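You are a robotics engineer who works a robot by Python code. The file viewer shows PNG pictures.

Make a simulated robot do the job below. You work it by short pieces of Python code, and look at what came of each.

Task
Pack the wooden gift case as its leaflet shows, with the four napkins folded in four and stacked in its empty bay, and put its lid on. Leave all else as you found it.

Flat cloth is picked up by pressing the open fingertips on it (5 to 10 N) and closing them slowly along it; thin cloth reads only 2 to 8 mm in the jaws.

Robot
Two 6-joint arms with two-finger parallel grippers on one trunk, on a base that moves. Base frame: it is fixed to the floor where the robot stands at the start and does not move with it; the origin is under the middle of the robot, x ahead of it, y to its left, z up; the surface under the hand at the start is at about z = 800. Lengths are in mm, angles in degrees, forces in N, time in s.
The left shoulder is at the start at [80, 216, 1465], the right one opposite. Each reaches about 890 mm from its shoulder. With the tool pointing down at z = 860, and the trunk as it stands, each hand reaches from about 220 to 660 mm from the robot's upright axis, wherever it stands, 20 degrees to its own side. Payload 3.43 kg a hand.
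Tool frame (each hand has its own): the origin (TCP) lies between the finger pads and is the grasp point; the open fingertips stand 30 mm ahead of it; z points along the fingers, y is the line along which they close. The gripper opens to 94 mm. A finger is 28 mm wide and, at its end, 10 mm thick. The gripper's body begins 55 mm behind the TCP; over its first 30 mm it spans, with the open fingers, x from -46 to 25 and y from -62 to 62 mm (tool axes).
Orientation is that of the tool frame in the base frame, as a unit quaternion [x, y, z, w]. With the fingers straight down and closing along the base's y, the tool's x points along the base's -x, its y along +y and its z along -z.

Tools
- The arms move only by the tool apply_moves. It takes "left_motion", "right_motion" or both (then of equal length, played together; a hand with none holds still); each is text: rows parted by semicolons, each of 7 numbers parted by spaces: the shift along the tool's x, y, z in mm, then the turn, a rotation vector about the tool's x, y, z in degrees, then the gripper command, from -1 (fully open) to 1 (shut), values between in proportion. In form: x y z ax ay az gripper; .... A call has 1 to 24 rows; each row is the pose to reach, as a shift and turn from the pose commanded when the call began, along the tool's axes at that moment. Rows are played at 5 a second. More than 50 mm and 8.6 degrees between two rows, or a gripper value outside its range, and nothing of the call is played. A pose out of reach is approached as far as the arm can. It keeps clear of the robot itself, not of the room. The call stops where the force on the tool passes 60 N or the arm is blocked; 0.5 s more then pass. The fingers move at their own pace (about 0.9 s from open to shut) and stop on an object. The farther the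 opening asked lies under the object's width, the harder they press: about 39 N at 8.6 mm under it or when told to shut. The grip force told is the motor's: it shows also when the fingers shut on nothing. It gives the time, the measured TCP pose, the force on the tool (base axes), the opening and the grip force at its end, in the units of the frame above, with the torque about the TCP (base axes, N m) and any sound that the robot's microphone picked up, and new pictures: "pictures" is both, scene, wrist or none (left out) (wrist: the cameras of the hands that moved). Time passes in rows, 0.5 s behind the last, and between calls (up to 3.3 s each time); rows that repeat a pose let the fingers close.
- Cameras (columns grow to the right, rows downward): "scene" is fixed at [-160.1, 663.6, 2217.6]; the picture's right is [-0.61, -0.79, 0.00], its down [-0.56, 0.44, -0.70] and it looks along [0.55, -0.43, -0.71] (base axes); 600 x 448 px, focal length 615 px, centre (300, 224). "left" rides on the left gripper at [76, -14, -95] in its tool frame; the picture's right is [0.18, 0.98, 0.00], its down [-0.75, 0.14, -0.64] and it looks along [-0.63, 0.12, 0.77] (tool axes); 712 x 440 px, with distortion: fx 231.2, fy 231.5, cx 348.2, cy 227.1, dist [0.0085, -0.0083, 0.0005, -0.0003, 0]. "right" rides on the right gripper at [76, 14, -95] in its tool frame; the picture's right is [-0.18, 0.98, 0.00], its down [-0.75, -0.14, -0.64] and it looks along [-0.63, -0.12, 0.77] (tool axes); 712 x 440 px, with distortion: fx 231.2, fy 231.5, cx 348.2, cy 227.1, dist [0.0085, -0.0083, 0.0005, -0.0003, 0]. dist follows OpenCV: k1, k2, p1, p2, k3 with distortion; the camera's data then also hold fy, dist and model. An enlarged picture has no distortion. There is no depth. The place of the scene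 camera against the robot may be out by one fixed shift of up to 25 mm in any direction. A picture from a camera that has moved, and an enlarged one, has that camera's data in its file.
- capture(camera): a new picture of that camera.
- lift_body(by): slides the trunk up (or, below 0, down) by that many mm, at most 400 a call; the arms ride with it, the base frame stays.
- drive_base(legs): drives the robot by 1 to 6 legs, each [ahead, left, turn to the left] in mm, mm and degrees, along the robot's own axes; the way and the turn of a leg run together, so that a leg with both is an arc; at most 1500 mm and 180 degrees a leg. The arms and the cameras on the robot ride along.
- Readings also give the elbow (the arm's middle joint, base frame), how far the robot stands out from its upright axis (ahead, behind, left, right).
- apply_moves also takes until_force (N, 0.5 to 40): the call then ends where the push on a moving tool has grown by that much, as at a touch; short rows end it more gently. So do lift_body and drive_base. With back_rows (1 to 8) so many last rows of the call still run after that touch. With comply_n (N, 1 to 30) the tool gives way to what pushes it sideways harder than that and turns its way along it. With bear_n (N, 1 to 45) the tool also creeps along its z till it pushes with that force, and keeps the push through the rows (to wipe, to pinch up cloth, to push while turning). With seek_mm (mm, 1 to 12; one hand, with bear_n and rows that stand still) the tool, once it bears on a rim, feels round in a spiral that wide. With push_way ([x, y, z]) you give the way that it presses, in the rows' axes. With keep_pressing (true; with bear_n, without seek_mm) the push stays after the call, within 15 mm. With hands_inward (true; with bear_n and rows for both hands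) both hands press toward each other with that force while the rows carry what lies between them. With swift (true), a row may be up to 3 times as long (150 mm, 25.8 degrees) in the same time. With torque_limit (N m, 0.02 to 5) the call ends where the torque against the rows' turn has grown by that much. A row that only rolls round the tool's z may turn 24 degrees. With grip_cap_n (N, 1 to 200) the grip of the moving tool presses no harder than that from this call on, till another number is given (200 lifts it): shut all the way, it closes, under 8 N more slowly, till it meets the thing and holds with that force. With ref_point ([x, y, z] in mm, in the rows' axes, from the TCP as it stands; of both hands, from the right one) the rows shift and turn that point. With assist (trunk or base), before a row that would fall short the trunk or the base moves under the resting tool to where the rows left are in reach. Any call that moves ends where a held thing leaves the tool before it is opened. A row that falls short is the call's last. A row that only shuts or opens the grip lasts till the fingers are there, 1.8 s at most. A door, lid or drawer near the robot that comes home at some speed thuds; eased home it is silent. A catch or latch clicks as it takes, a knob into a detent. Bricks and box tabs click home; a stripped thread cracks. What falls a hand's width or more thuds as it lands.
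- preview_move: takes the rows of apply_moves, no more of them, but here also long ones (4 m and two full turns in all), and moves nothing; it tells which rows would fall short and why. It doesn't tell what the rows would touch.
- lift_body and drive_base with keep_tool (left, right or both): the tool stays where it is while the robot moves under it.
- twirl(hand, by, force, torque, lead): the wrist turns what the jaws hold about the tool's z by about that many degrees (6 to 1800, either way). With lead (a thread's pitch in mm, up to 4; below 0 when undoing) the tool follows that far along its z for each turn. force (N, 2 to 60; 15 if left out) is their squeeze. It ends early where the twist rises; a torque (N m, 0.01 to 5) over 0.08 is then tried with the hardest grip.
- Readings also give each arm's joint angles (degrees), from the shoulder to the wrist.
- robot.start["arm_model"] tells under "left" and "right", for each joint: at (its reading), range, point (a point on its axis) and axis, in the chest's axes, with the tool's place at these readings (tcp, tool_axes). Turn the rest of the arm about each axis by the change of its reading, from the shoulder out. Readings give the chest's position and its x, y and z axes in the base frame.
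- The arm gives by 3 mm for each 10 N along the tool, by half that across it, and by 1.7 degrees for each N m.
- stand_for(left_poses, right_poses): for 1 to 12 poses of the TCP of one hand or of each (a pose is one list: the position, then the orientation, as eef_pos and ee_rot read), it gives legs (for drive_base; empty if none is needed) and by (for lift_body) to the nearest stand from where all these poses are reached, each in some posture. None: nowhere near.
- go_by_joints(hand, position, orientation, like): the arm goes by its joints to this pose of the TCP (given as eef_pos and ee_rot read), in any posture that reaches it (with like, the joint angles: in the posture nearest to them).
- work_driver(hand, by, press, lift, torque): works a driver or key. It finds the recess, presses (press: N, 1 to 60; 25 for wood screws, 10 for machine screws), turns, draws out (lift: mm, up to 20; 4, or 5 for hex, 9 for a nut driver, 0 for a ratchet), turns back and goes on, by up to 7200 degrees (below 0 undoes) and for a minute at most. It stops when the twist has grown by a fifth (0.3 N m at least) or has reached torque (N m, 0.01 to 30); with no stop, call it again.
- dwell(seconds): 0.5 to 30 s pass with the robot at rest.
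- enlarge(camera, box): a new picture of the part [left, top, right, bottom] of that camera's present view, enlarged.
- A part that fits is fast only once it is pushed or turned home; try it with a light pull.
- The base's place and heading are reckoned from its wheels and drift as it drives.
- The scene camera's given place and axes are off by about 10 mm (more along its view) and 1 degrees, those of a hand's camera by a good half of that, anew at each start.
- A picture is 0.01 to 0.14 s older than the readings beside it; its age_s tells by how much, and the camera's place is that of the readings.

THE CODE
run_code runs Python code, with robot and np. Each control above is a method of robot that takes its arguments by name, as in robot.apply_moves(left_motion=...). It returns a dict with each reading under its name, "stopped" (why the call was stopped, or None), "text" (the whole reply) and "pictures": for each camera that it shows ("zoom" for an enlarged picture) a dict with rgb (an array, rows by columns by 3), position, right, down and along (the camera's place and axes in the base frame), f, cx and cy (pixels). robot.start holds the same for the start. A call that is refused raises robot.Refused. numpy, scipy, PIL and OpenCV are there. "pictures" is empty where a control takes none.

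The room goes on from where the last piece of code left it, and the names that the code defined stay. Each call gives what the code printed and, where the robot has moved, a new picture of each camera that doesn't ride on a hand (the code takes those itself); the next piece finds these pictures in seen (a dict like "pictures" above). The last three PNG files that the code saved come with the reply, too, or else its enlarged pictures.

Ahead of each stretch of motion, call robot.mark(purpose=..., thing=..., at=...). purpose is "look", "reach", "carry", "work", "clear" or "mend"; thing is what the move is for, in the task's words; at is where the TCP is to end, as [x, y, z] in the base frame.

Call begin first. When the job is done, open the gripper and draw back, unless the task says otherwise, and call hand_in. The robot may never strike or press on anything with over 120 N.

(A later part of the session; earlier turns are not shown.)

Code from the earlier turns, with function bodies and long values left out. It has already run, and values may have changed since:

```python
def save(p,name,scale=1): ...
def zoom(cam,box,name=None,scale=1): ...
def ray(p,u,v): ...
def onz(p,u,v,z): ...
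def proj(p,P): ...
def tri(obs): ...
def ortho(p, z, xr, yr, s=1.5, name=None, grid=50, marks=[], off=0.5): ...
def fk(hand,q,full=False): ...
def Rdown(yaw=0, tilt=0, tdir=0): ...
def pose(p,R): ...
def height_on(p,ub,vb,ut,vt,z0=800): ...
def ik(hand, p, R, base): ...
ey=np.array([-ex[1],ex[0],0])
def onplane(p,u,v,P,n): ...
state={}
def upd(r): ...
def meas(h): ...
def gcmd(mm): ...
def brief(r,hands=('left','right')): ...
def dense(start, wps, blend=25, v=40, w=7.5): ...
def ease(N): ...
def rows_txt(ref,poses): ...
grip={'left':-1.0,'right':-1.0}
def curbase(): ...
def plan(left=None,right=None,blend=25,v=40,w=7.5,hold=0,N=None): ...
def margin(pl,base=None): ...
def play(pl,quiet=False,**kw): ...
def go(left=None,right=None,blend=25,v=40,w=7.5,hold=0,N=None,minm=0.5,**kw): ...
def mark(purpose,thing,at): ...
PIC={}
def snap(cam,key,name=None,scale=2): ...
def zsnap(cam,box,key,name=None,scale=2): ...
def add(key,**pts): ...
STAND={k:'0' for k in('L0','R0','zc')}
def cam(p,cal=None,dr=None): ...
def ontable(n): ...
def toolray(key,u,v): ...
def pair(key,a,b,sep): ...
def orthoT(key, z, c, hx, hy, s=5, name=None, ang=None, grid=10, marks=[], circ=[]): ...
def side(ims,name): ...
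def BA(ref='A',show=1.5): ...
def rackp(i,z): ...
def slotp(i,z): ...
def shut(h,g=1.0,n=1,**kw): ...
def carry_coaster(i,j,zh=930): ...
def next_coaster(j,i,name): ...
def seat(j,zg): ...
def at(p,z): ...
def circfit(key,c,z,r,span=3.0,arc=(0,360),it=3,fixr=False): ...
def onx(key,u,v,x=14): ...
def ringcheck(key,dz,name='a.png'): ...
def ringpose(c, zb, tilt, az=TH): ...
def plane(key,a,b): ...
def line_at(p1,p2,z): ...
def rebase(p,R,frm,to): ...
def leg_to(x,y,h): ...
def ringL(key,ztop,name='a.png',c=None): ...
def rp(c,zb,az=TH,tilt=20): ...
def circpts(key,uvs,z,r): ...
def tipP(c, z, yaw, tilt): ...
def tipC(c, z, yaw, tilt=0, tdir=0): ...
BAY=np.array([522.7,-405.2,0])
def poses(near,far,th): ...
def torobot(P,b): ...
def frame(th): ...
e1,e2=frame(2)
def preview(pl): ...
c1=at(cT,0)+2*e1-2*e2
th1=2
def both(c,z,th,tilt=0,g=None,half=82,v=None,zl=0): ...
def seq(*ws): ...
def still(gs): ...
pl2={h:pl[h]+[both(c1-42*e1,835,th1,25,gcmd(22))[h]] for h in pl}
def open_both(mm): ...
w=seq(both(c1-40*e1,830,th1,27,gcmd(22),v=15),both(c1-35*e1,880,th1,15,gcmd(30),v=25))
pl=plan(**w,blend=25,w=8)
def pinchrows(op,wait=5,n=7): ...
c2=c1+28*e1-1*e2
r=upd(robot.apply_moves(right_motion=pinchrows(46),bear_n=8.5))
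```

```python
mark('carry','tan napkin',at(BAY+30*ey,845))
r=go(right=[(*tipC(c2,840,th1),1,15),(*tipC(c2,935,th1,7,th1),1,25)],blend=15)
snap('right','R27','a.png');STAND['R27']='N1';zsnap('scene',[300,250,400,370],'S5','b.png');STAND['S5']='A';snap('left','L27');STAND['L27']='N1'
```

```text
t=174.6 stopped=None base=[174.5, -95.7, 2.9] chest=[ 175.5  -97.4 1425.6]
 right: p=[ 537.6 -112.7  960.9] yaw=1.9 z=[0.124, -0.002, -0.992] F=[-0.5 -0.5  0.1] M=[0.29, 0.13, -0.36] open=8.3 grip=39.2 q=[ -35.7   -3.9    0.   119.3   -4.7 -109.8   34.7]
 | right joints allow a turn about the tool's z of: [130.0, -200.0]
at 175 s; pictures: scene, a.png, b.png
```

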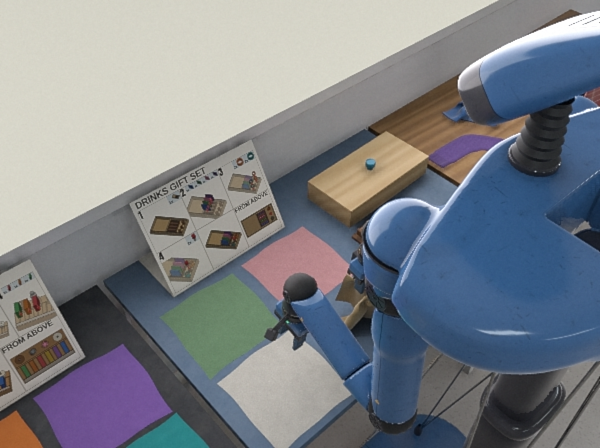

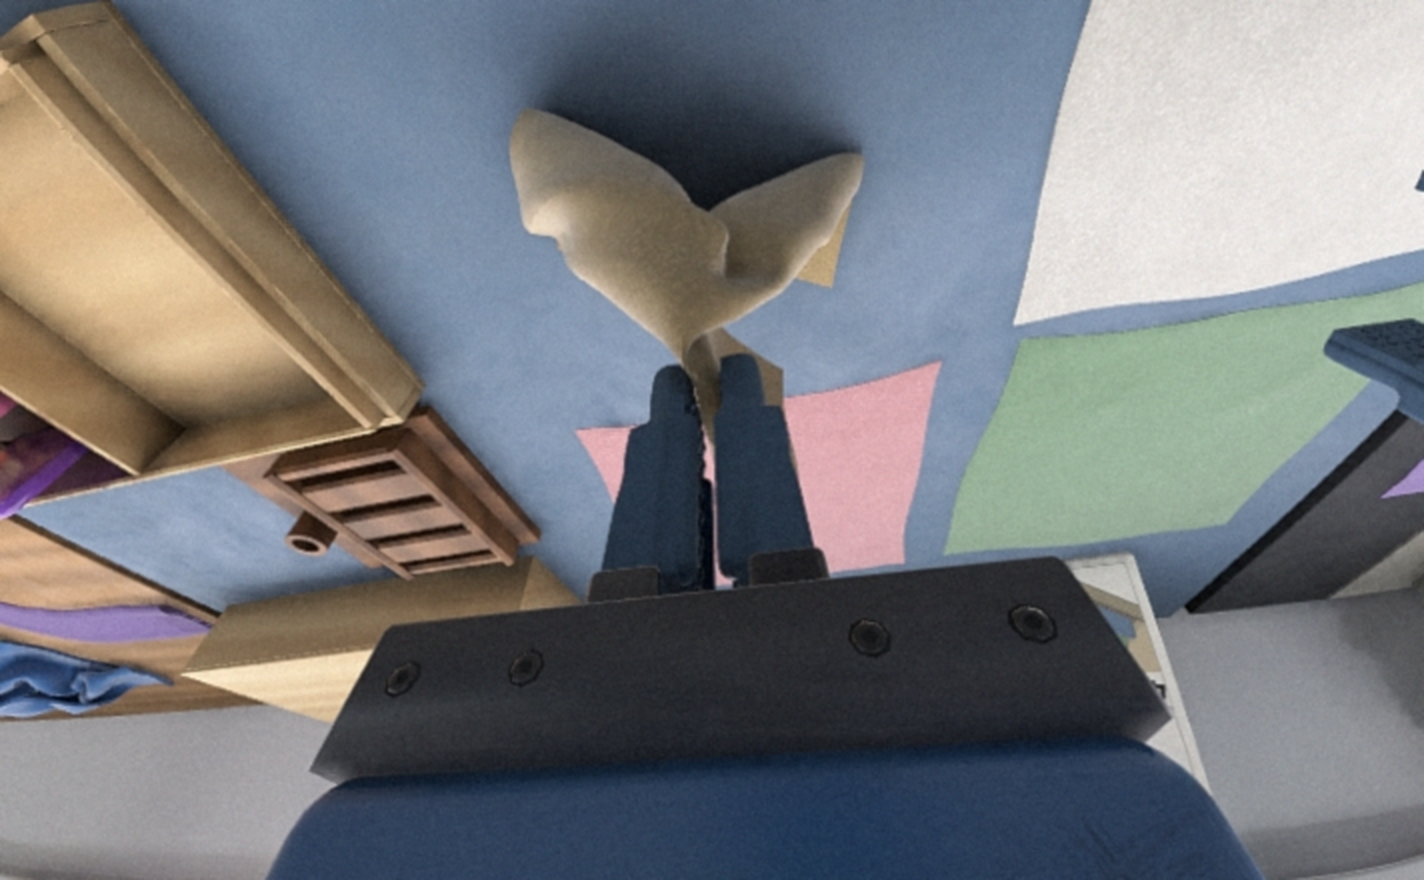

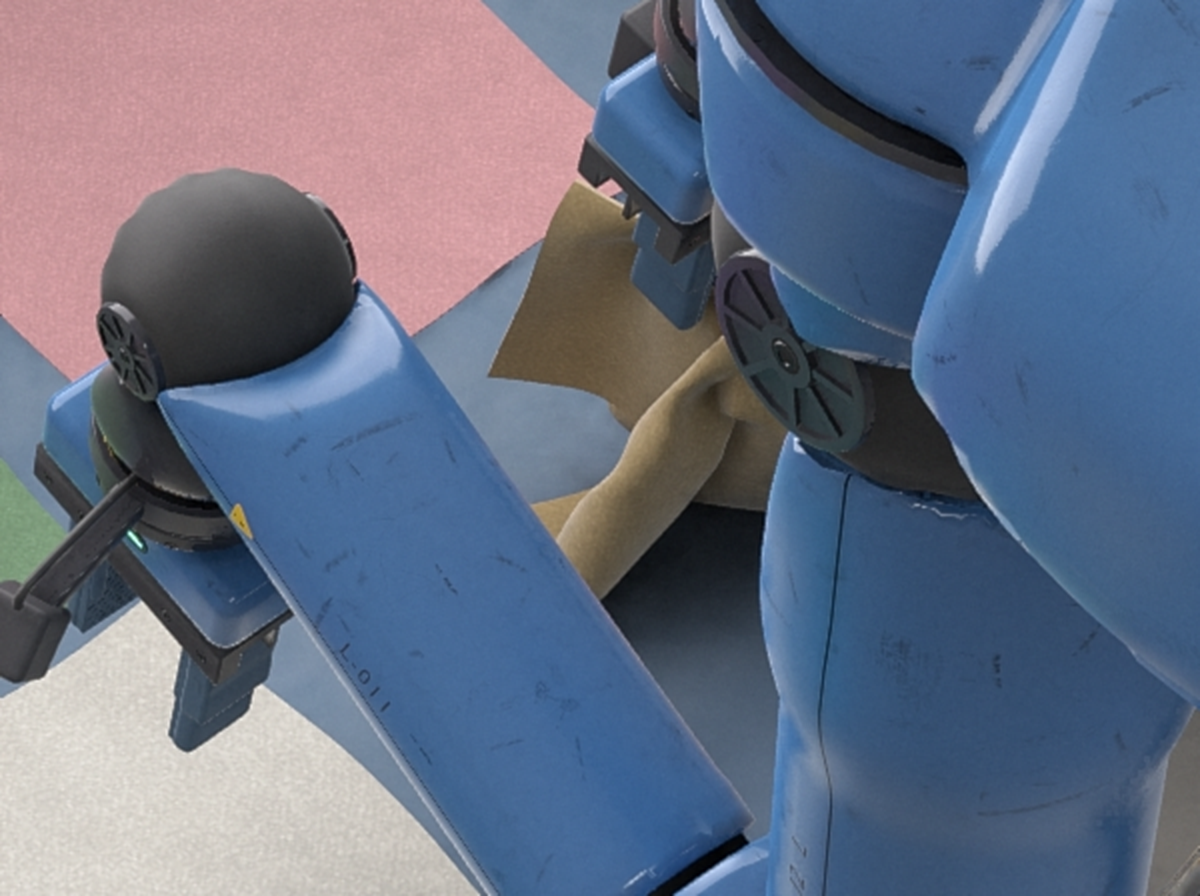

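```python
zsnap('right',[240,30,460,230],'R27a','a.png');STAND['R27a']='N1';save(PIC['L27'],'b.png',2);zsnap('scene',[325,275,385,335],'S5a','c.png');STAND['S5a']='A'
```

```text
at 175 s; pictures: a.png, b.png, c.png
```

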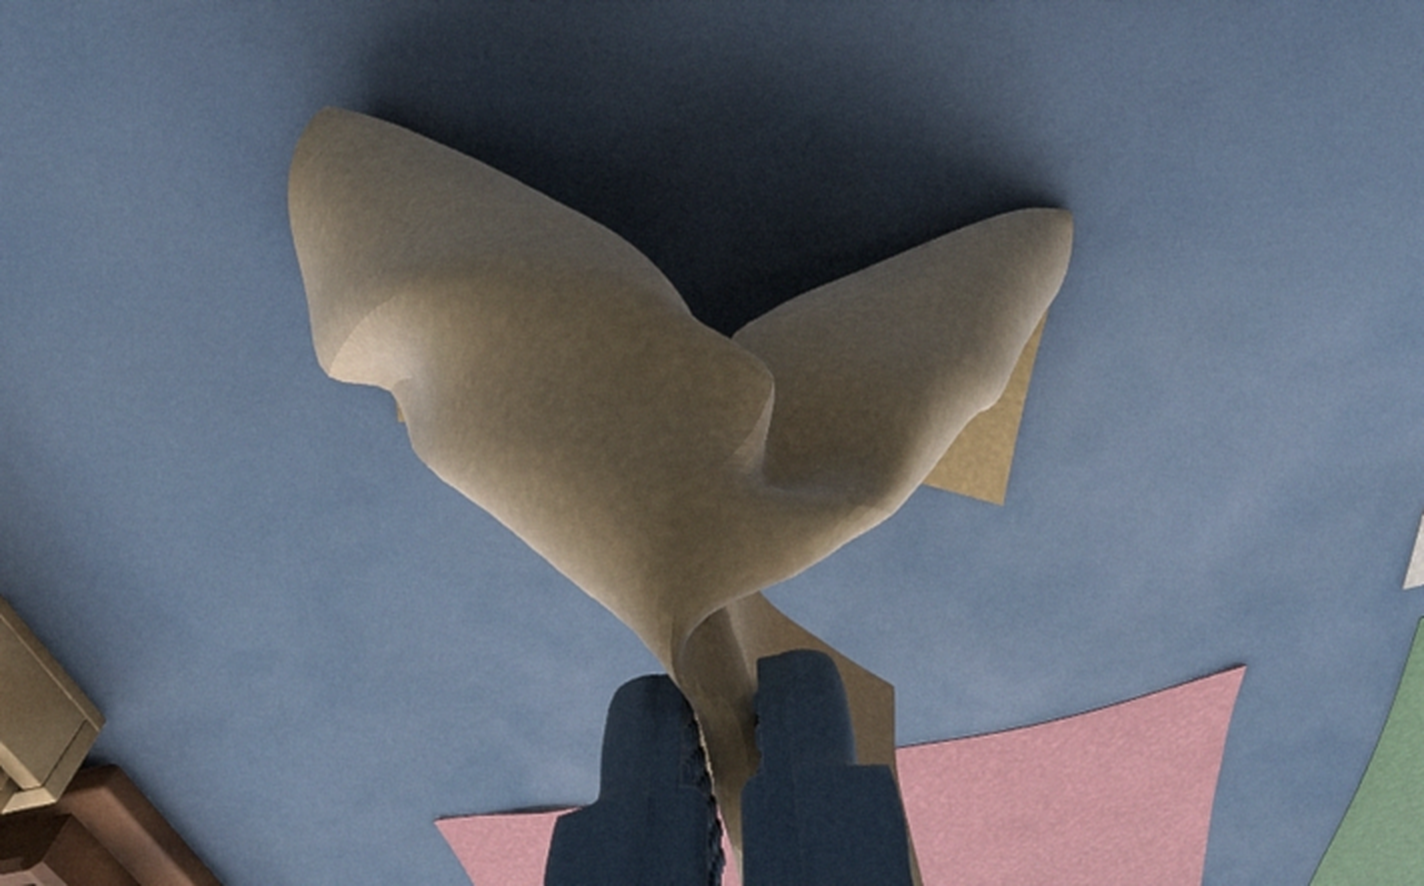

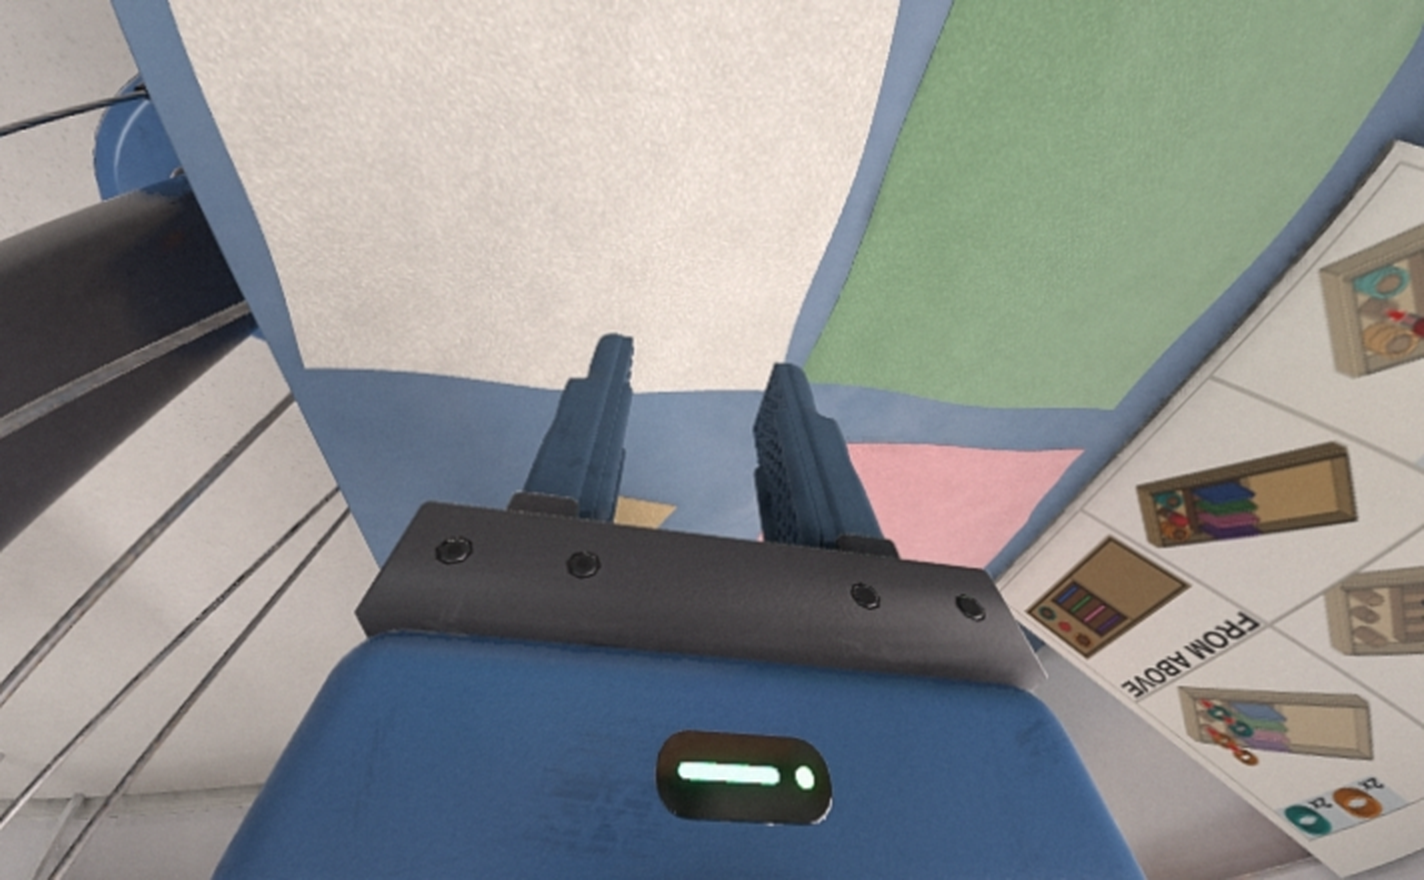

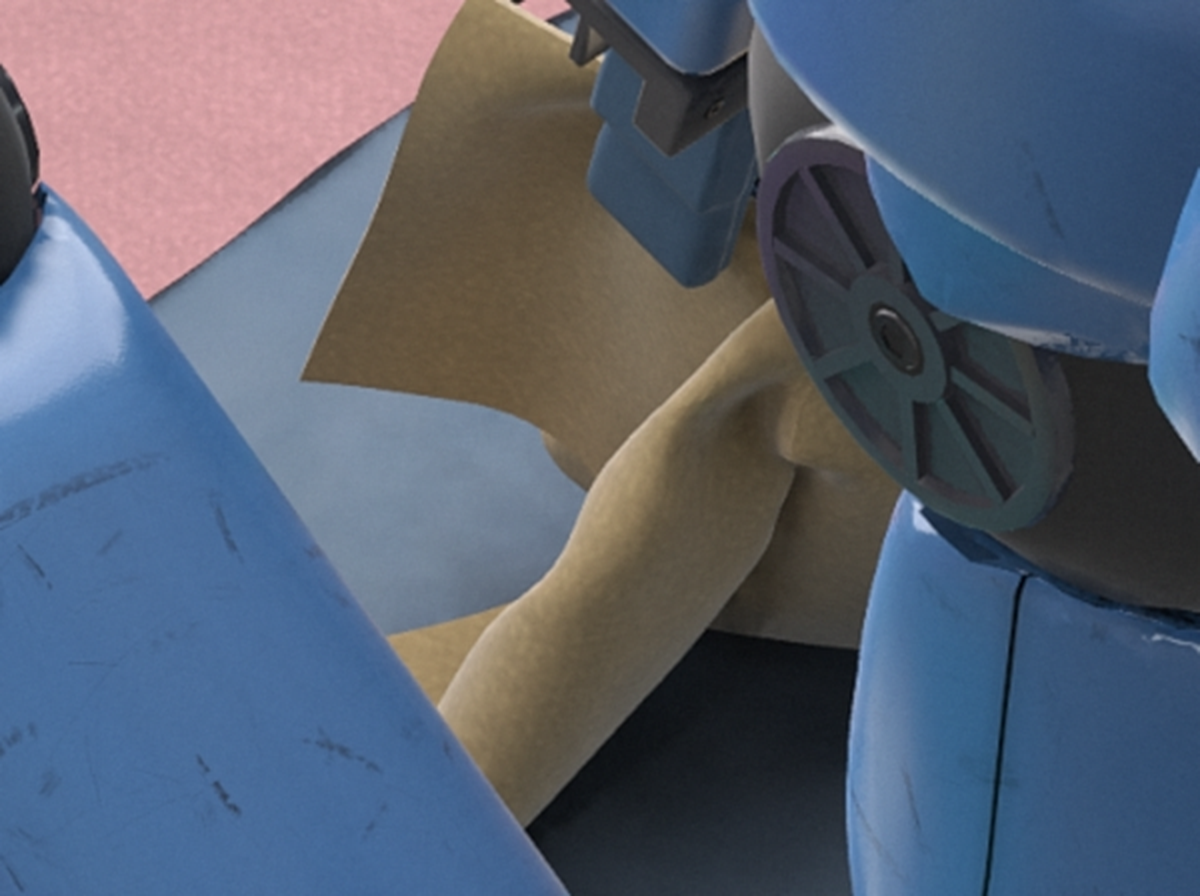

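```python
print('low corner',tri([(cam('R27a'),1003/2,504/2),(cam('L27'),677/2,506/2)]))
print('tips',meas('right')[0]+30*meas('right')[1].as_matrix()[:,2])
def epi(k1,u,v,k2,zs): 
    return [(z,onz(cam(k1),u/2,v/2,z).round().tolist(),(proj(cam(k2),onz(cam(k1),u/2,v/2,z))*2).round().tolist()) for z in zs]
print('scene free corner',epi('S5a',302,379,'R27a',(820,840,860,880)))
print('scene top corner',epi('S5',576,182,'R27a',(900,920,940,960)))
print('tail L',epi('R27a',1070,212,'S5',(800,820,840,860)))
print('tail R',epi('R27a',330,108,'S5',(800,820,840,860)))
side([orthoT('R25',803,c2,100,150,2.4,grid=20,ang=2),orthoT('R26',803,c2,100,150,2.4,grid=20,ang=2)],'a.png')
```

```text
low corner (array([582.4, -47. , 799.6]), [1.0, 1.0])
tips [ 541.3 -112.8  931.1]
scene free corner [(820, [615.0, -88.0, 820.0], [855.0, 676.0]), (840, [604.0, -77.0, 840.0], [906.0, 682.0]), (860, [592.0, -67.0, 860.0], [967.0, 688.0]), (880, [581.0, -56.0, 880.0], [1041.0, 696.0])]
scene top corner [(900, [620.0, -129.0, 900.0], [710.0, 938.0]), (920, [608.0, -117.0, 920.0], [761.0, 972.0]), (940, [596.0, -105.0, 940.0], [827.0, 1015.0]), (960, [584.0, -93.0, 960.0], [912.0, 1072.0])]
tail L [(800, [521.0, -37.0, 800.0], [541.0, 643.0]), (820, [515.0, -42.0, 820.0], [566.0, 614.0]), (840, [509.0, -48.0, 840.0], [592.0, 585.0]), (860, [503.0, -53.0, 860.0], [619.0, 556.0])]
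tail R [(800, [480.0, -179.0, 800.0], [905.0, 524.0]), (820, [477.0, -173.0, 820.0], [904.0, 505.0]), (840, [475.0, -167.0, 840.0], [902.0, 485.0]), (860, [472.0, -161.0, 860.0], [901.0, 465.0])]
at 175 s; pictures: a.png
```

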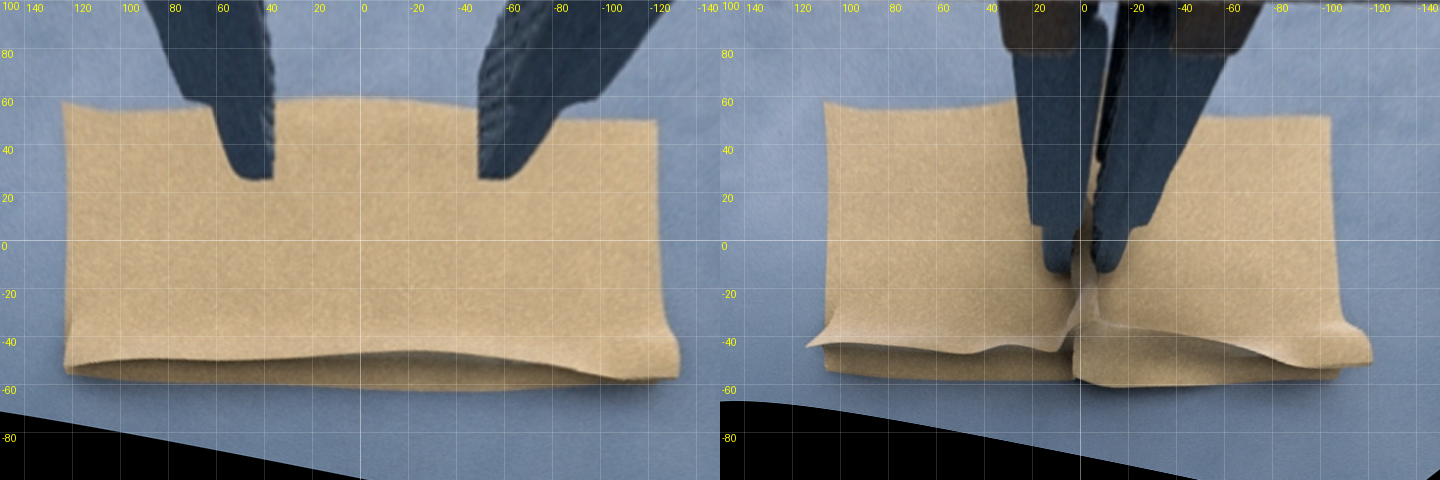

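```python
mark('mend','tan napkin',[440,-113,852])
r=go(right=[(*tipC([480,-113],900,th1,8,th1),1,25),(*tipC([440,-113],825,th1,8,th1),1,20)],blend=30)
snap('right','R28','a.png');STAND['R28']='N1'
shut('right',gcmd(40))
w={'right':[(*tipC([436,-113],880,th1,8,th1),gcmd(40),25),(*tipC([540,-200],895,th1+90,6,th1),gcmd(40))],
   'left':[(*tipC([540,60],900,th1-90,8,th1),gcmd(40)),(*tipC([560,-20],895,th1-90,6,th1),gcmd(40))]}
pl=plan(**w,blend=30,w=8);print(margin(pl),len(pl['left']))
if preview(pl):
    r=play(pl)
    snap('left','L29','a.png');snap('right','R29','b.png');STAND['L29']=STAND['R29']='N1'
    side([orthoT(k,801,[520,-113],130,150,2.4,grid=20,ang=0) for k in('L29','R29')],'c.png')
```

```text
t=177.3 stopped=None base=[174.5, -95.7, 2.9] chest=[ 175.5  -97.4 1425.6]
 right: p=[ 435.3 -113.5  855.1] yaw=2.1 z=[0.134, 0.008, -0.991] F=[0.3 0.6 0.5] M=[0.03, 0.15, -0.18] open=8.3 grip=39.8 q=[-51.  -18.4   0.  112.9  -5.9 -89.6  51.5]
 | right joints allow a turn about the tool's z of: [120.0, -220.0]
t=182.5 stopped=None base=[174.5, -95.7, 2.9] chest=[ 175.5  -97.4 1425.6]
 right: p=[ 435.3 -113.5  854.9] yaw=2.1 z=[0.134, 0.008, -0.991] F=[-0.2  1.5  0.3] M=[-0.23, 0.1, -0.26] open=40.2 grip=0.0 q=[-50.9 -18.4   0.  112.9  -5.9 -89.6  51.5]
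 | right joints allow a turn about the tool's z of: [120.0, -220.0]
{'left': 11.6, 'right': 12.2} 15
preview: every row is in reach
t=186.0 stopped=None base=[174.5, -95.7, 2.9] chest=[ 175.5  -97.5 1425.6]
 left: p=[556.6 -20.4 925. ] yaw=-88.1 z=[0.109, 0.006, -0.994] F=[-2.3  4.9  6.8] M=[-1.08, -0.48, -0.27] open=41.4 grip=0.1 q=[ -29.2   -4.1    0.   113.    -3.2 -103.4  -62.5]
 right: p=[ 537.  -199.9  925.8] yaw=92.0 z=[0.107, 0.002, -0.994] F=[ 0.  -0.5 -2.2] M=[-0.07, 0.04, -0.03] open=40.2 grip=0.1 q=[ -20.7  -12.3    0.   120.9   -2.4 -102.8  -69. ]
 | left joints allow a turn about the tool's z of: [110.0, -230.0] | right joints allow a turn about the tool's z of: [240.0, -100.0]
at 186 s; pictures: scene, a.png, b.png, c.png
```

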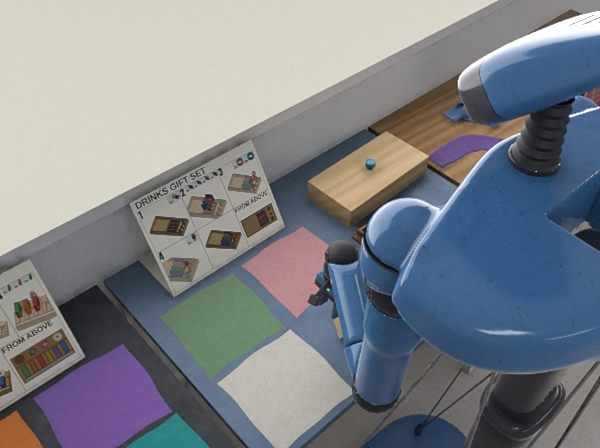

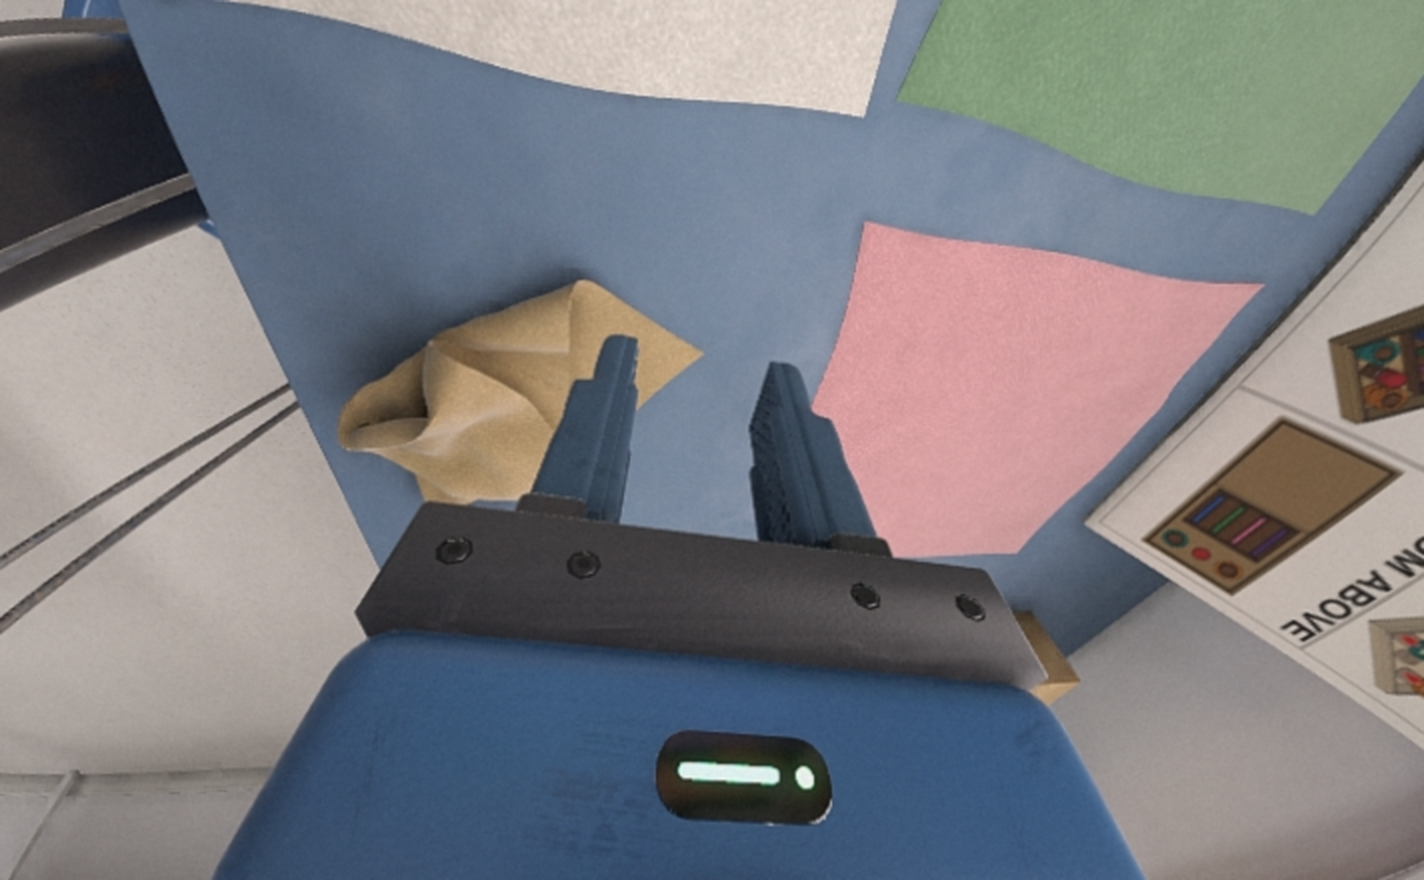

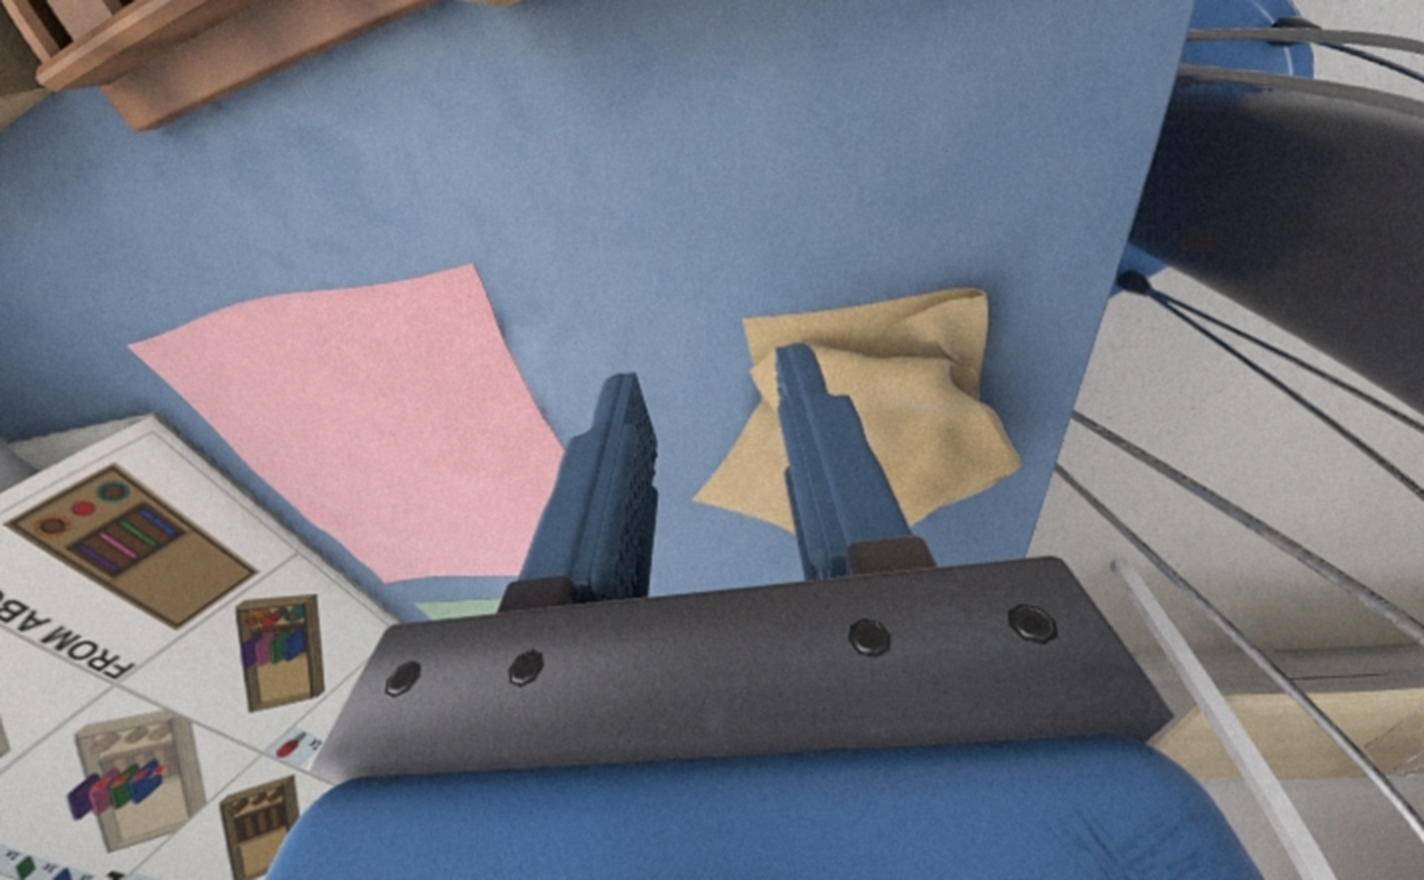

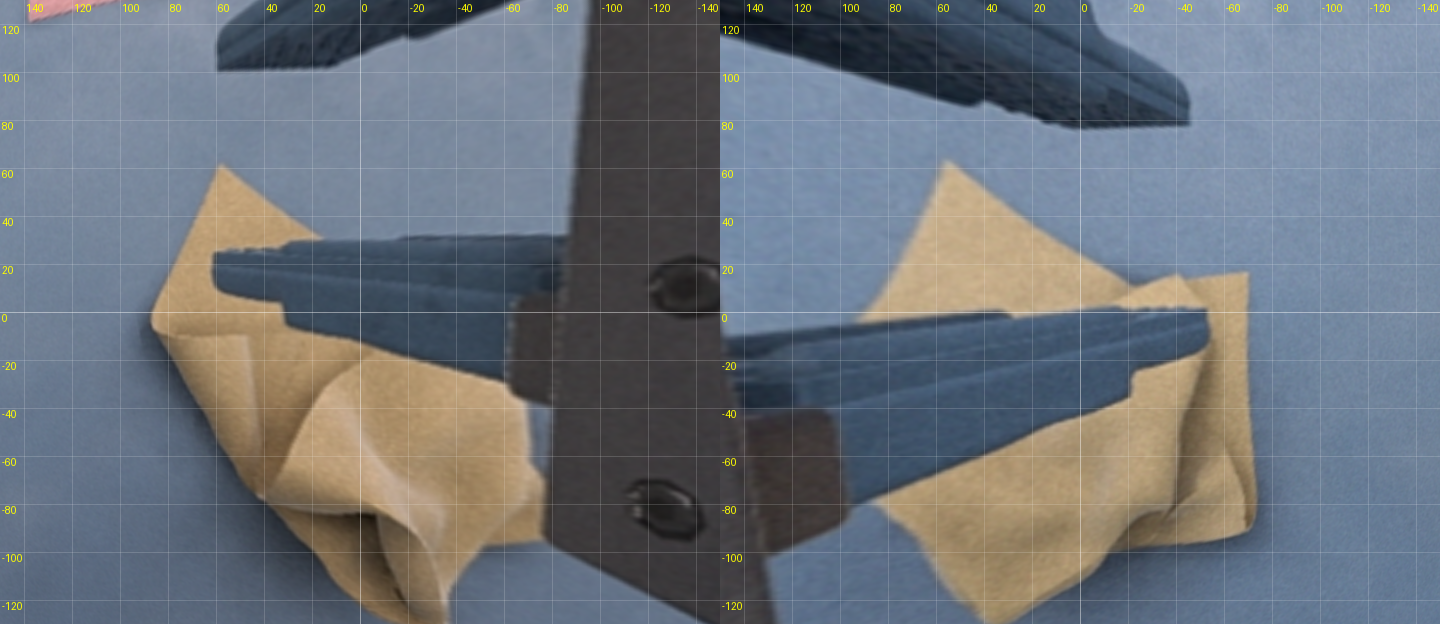

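```python
save(PIC['R28'],'a.png',2);zsnap('right',[330,120,530,290],'R29a','b.png');STAND['R29a']='N1';zsnap('left',[160,120,370,270],'L29a','c.png');STAND['L29a']='N1'
```

```text
at 186 s; pictures: a.png, b.png, c.png
```

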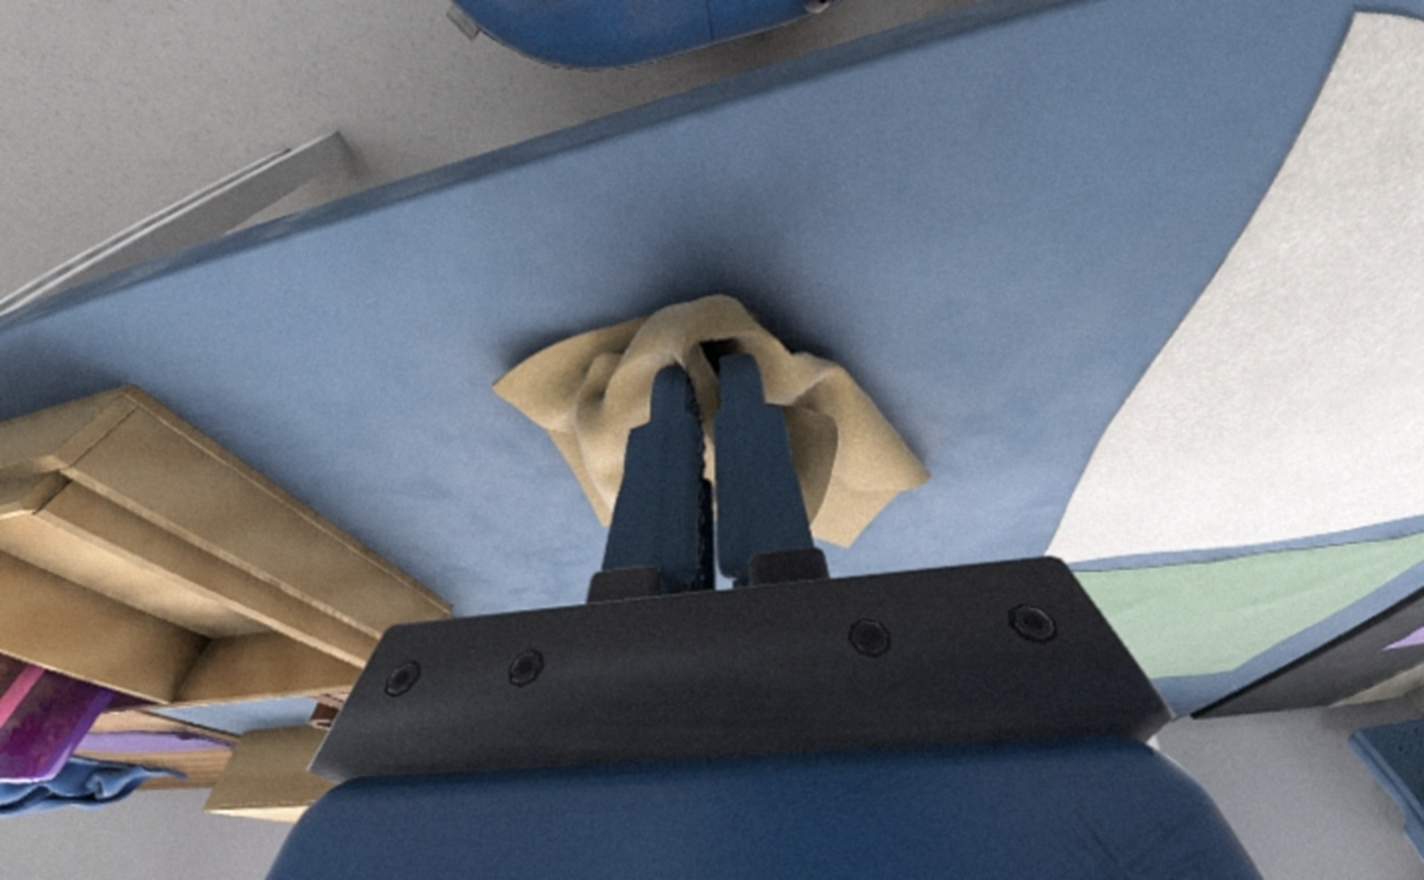

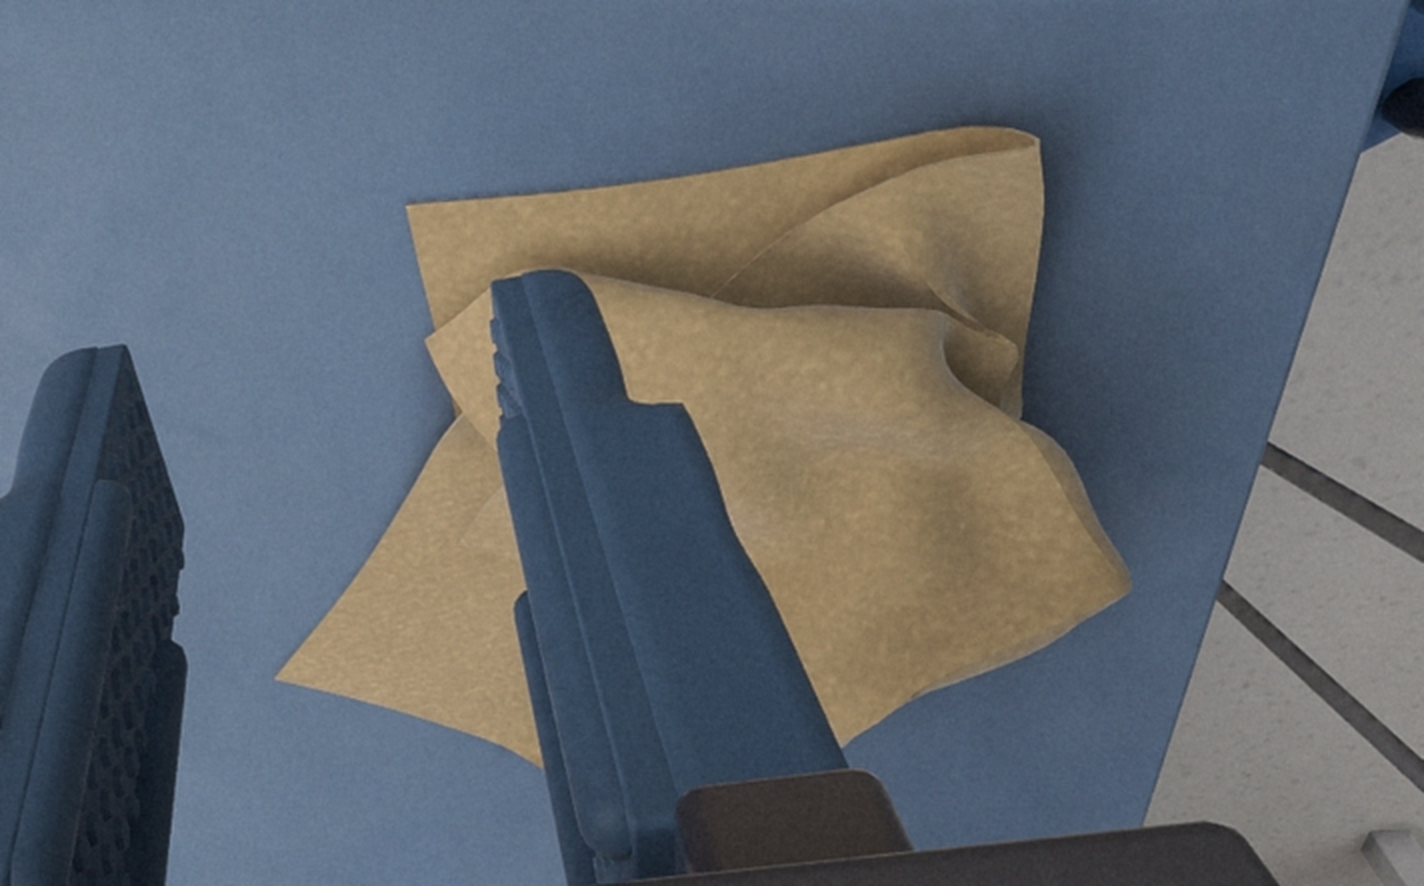

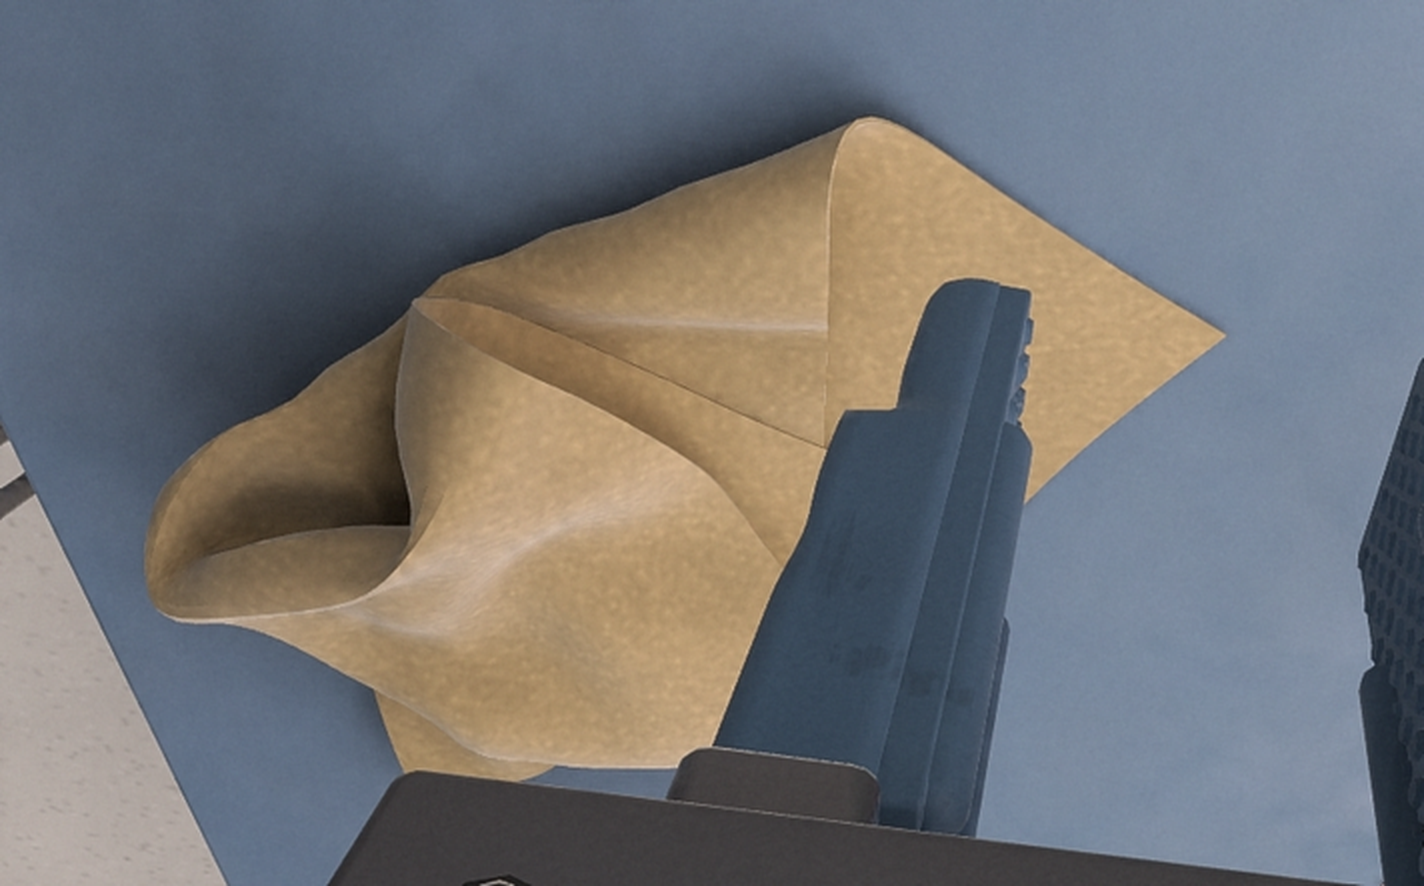

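```python
def pinch(h,op,real=7.5,wait=4):
    off=state[h+'_force'][2]
    r=upd(robot.apply_moves(**{h+'_motion':pinchrows(op,wait)},bear_n=float(np.clip(off+real,3,20))));grip[h]=1.0;brief(r,[h]);return r
cL=np.array([544.4,-57.1,0])
mark('mend','tan napkin',at(cL,831))
r=go(left=[(*tipC(cL,835,-119),gcmd(36),30),(*tipC(cL,804.5,-119),gcmd(36),12)],blend=12)
r=pinch('left',36)
snap('left','L30','a.png');STAND['L30']='N1'
if state['left_opening']>0.8:
    r=go(left=[(*tipC(cL+[0,10,0],825,-115),1,15),(*tipC([545,38],835,-88),1,22)],blend=15)
    snap('left','L31','b.png');snap('right','R31','c.png');STAND['L31']=STAND['R31']='N1'
```

```text
t=188.0 stopped=None base=[174.5, -95.7, 2.9] chest=[ 175.6  -97.4 1425.6]
 left: p=[544.3 -56.9 834.2] yaw=-118.8 z=[-0.002, -0.004, -1.0] F=[-2.8  6.1  7.8] M=[-1.44, -0.71, 0.01] open=35.4 grip=0.0 q=[-33.5  -1.1   0.   93.6   0.2 -92.5 -88.1]
 | left joints allow a turn about the tool's z of: [80.0, -260.0]
t=196.4 stopped=None base=[174.5, -95.7, 2.9] chest=[ 174.7  -97.5 1425.6]
 left: p=[544.8 -57.6 831.1] yaw=-118.7 z=[0.001, -0.002, -1.0] F=[-2.1  5.9 17.5] M=[-1.33, -0.49, 0.13] open=3.7 grip=4.2 q=[-33.7  -0.9   0.   92.8   0.  -91.8 -87.9]
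 | left joints allow a turn about the tool's z of: [80.0, -260.0]
t=198.3 stopped=None base=[174.5, -95.7, 2.9] chest=[ 175.6  -97.4 1425.6]
 left: p=[545.6  38.2 861.2] yaw=-88.1 z=[-0.011, -0.0, -1.0] F=[-2.2  5.   5.9] M=[-1.28, -0.61, -0.22] open=1.4 grip=39.8 q=[-18.3  -6.7   0.  104.2   0.2 -98.1 -72.6]
 | left joints allow a turn about the tool's z of: [100.0, -240.0]
at 198 s; pictures: scene, a.png, b.png, c.png
```

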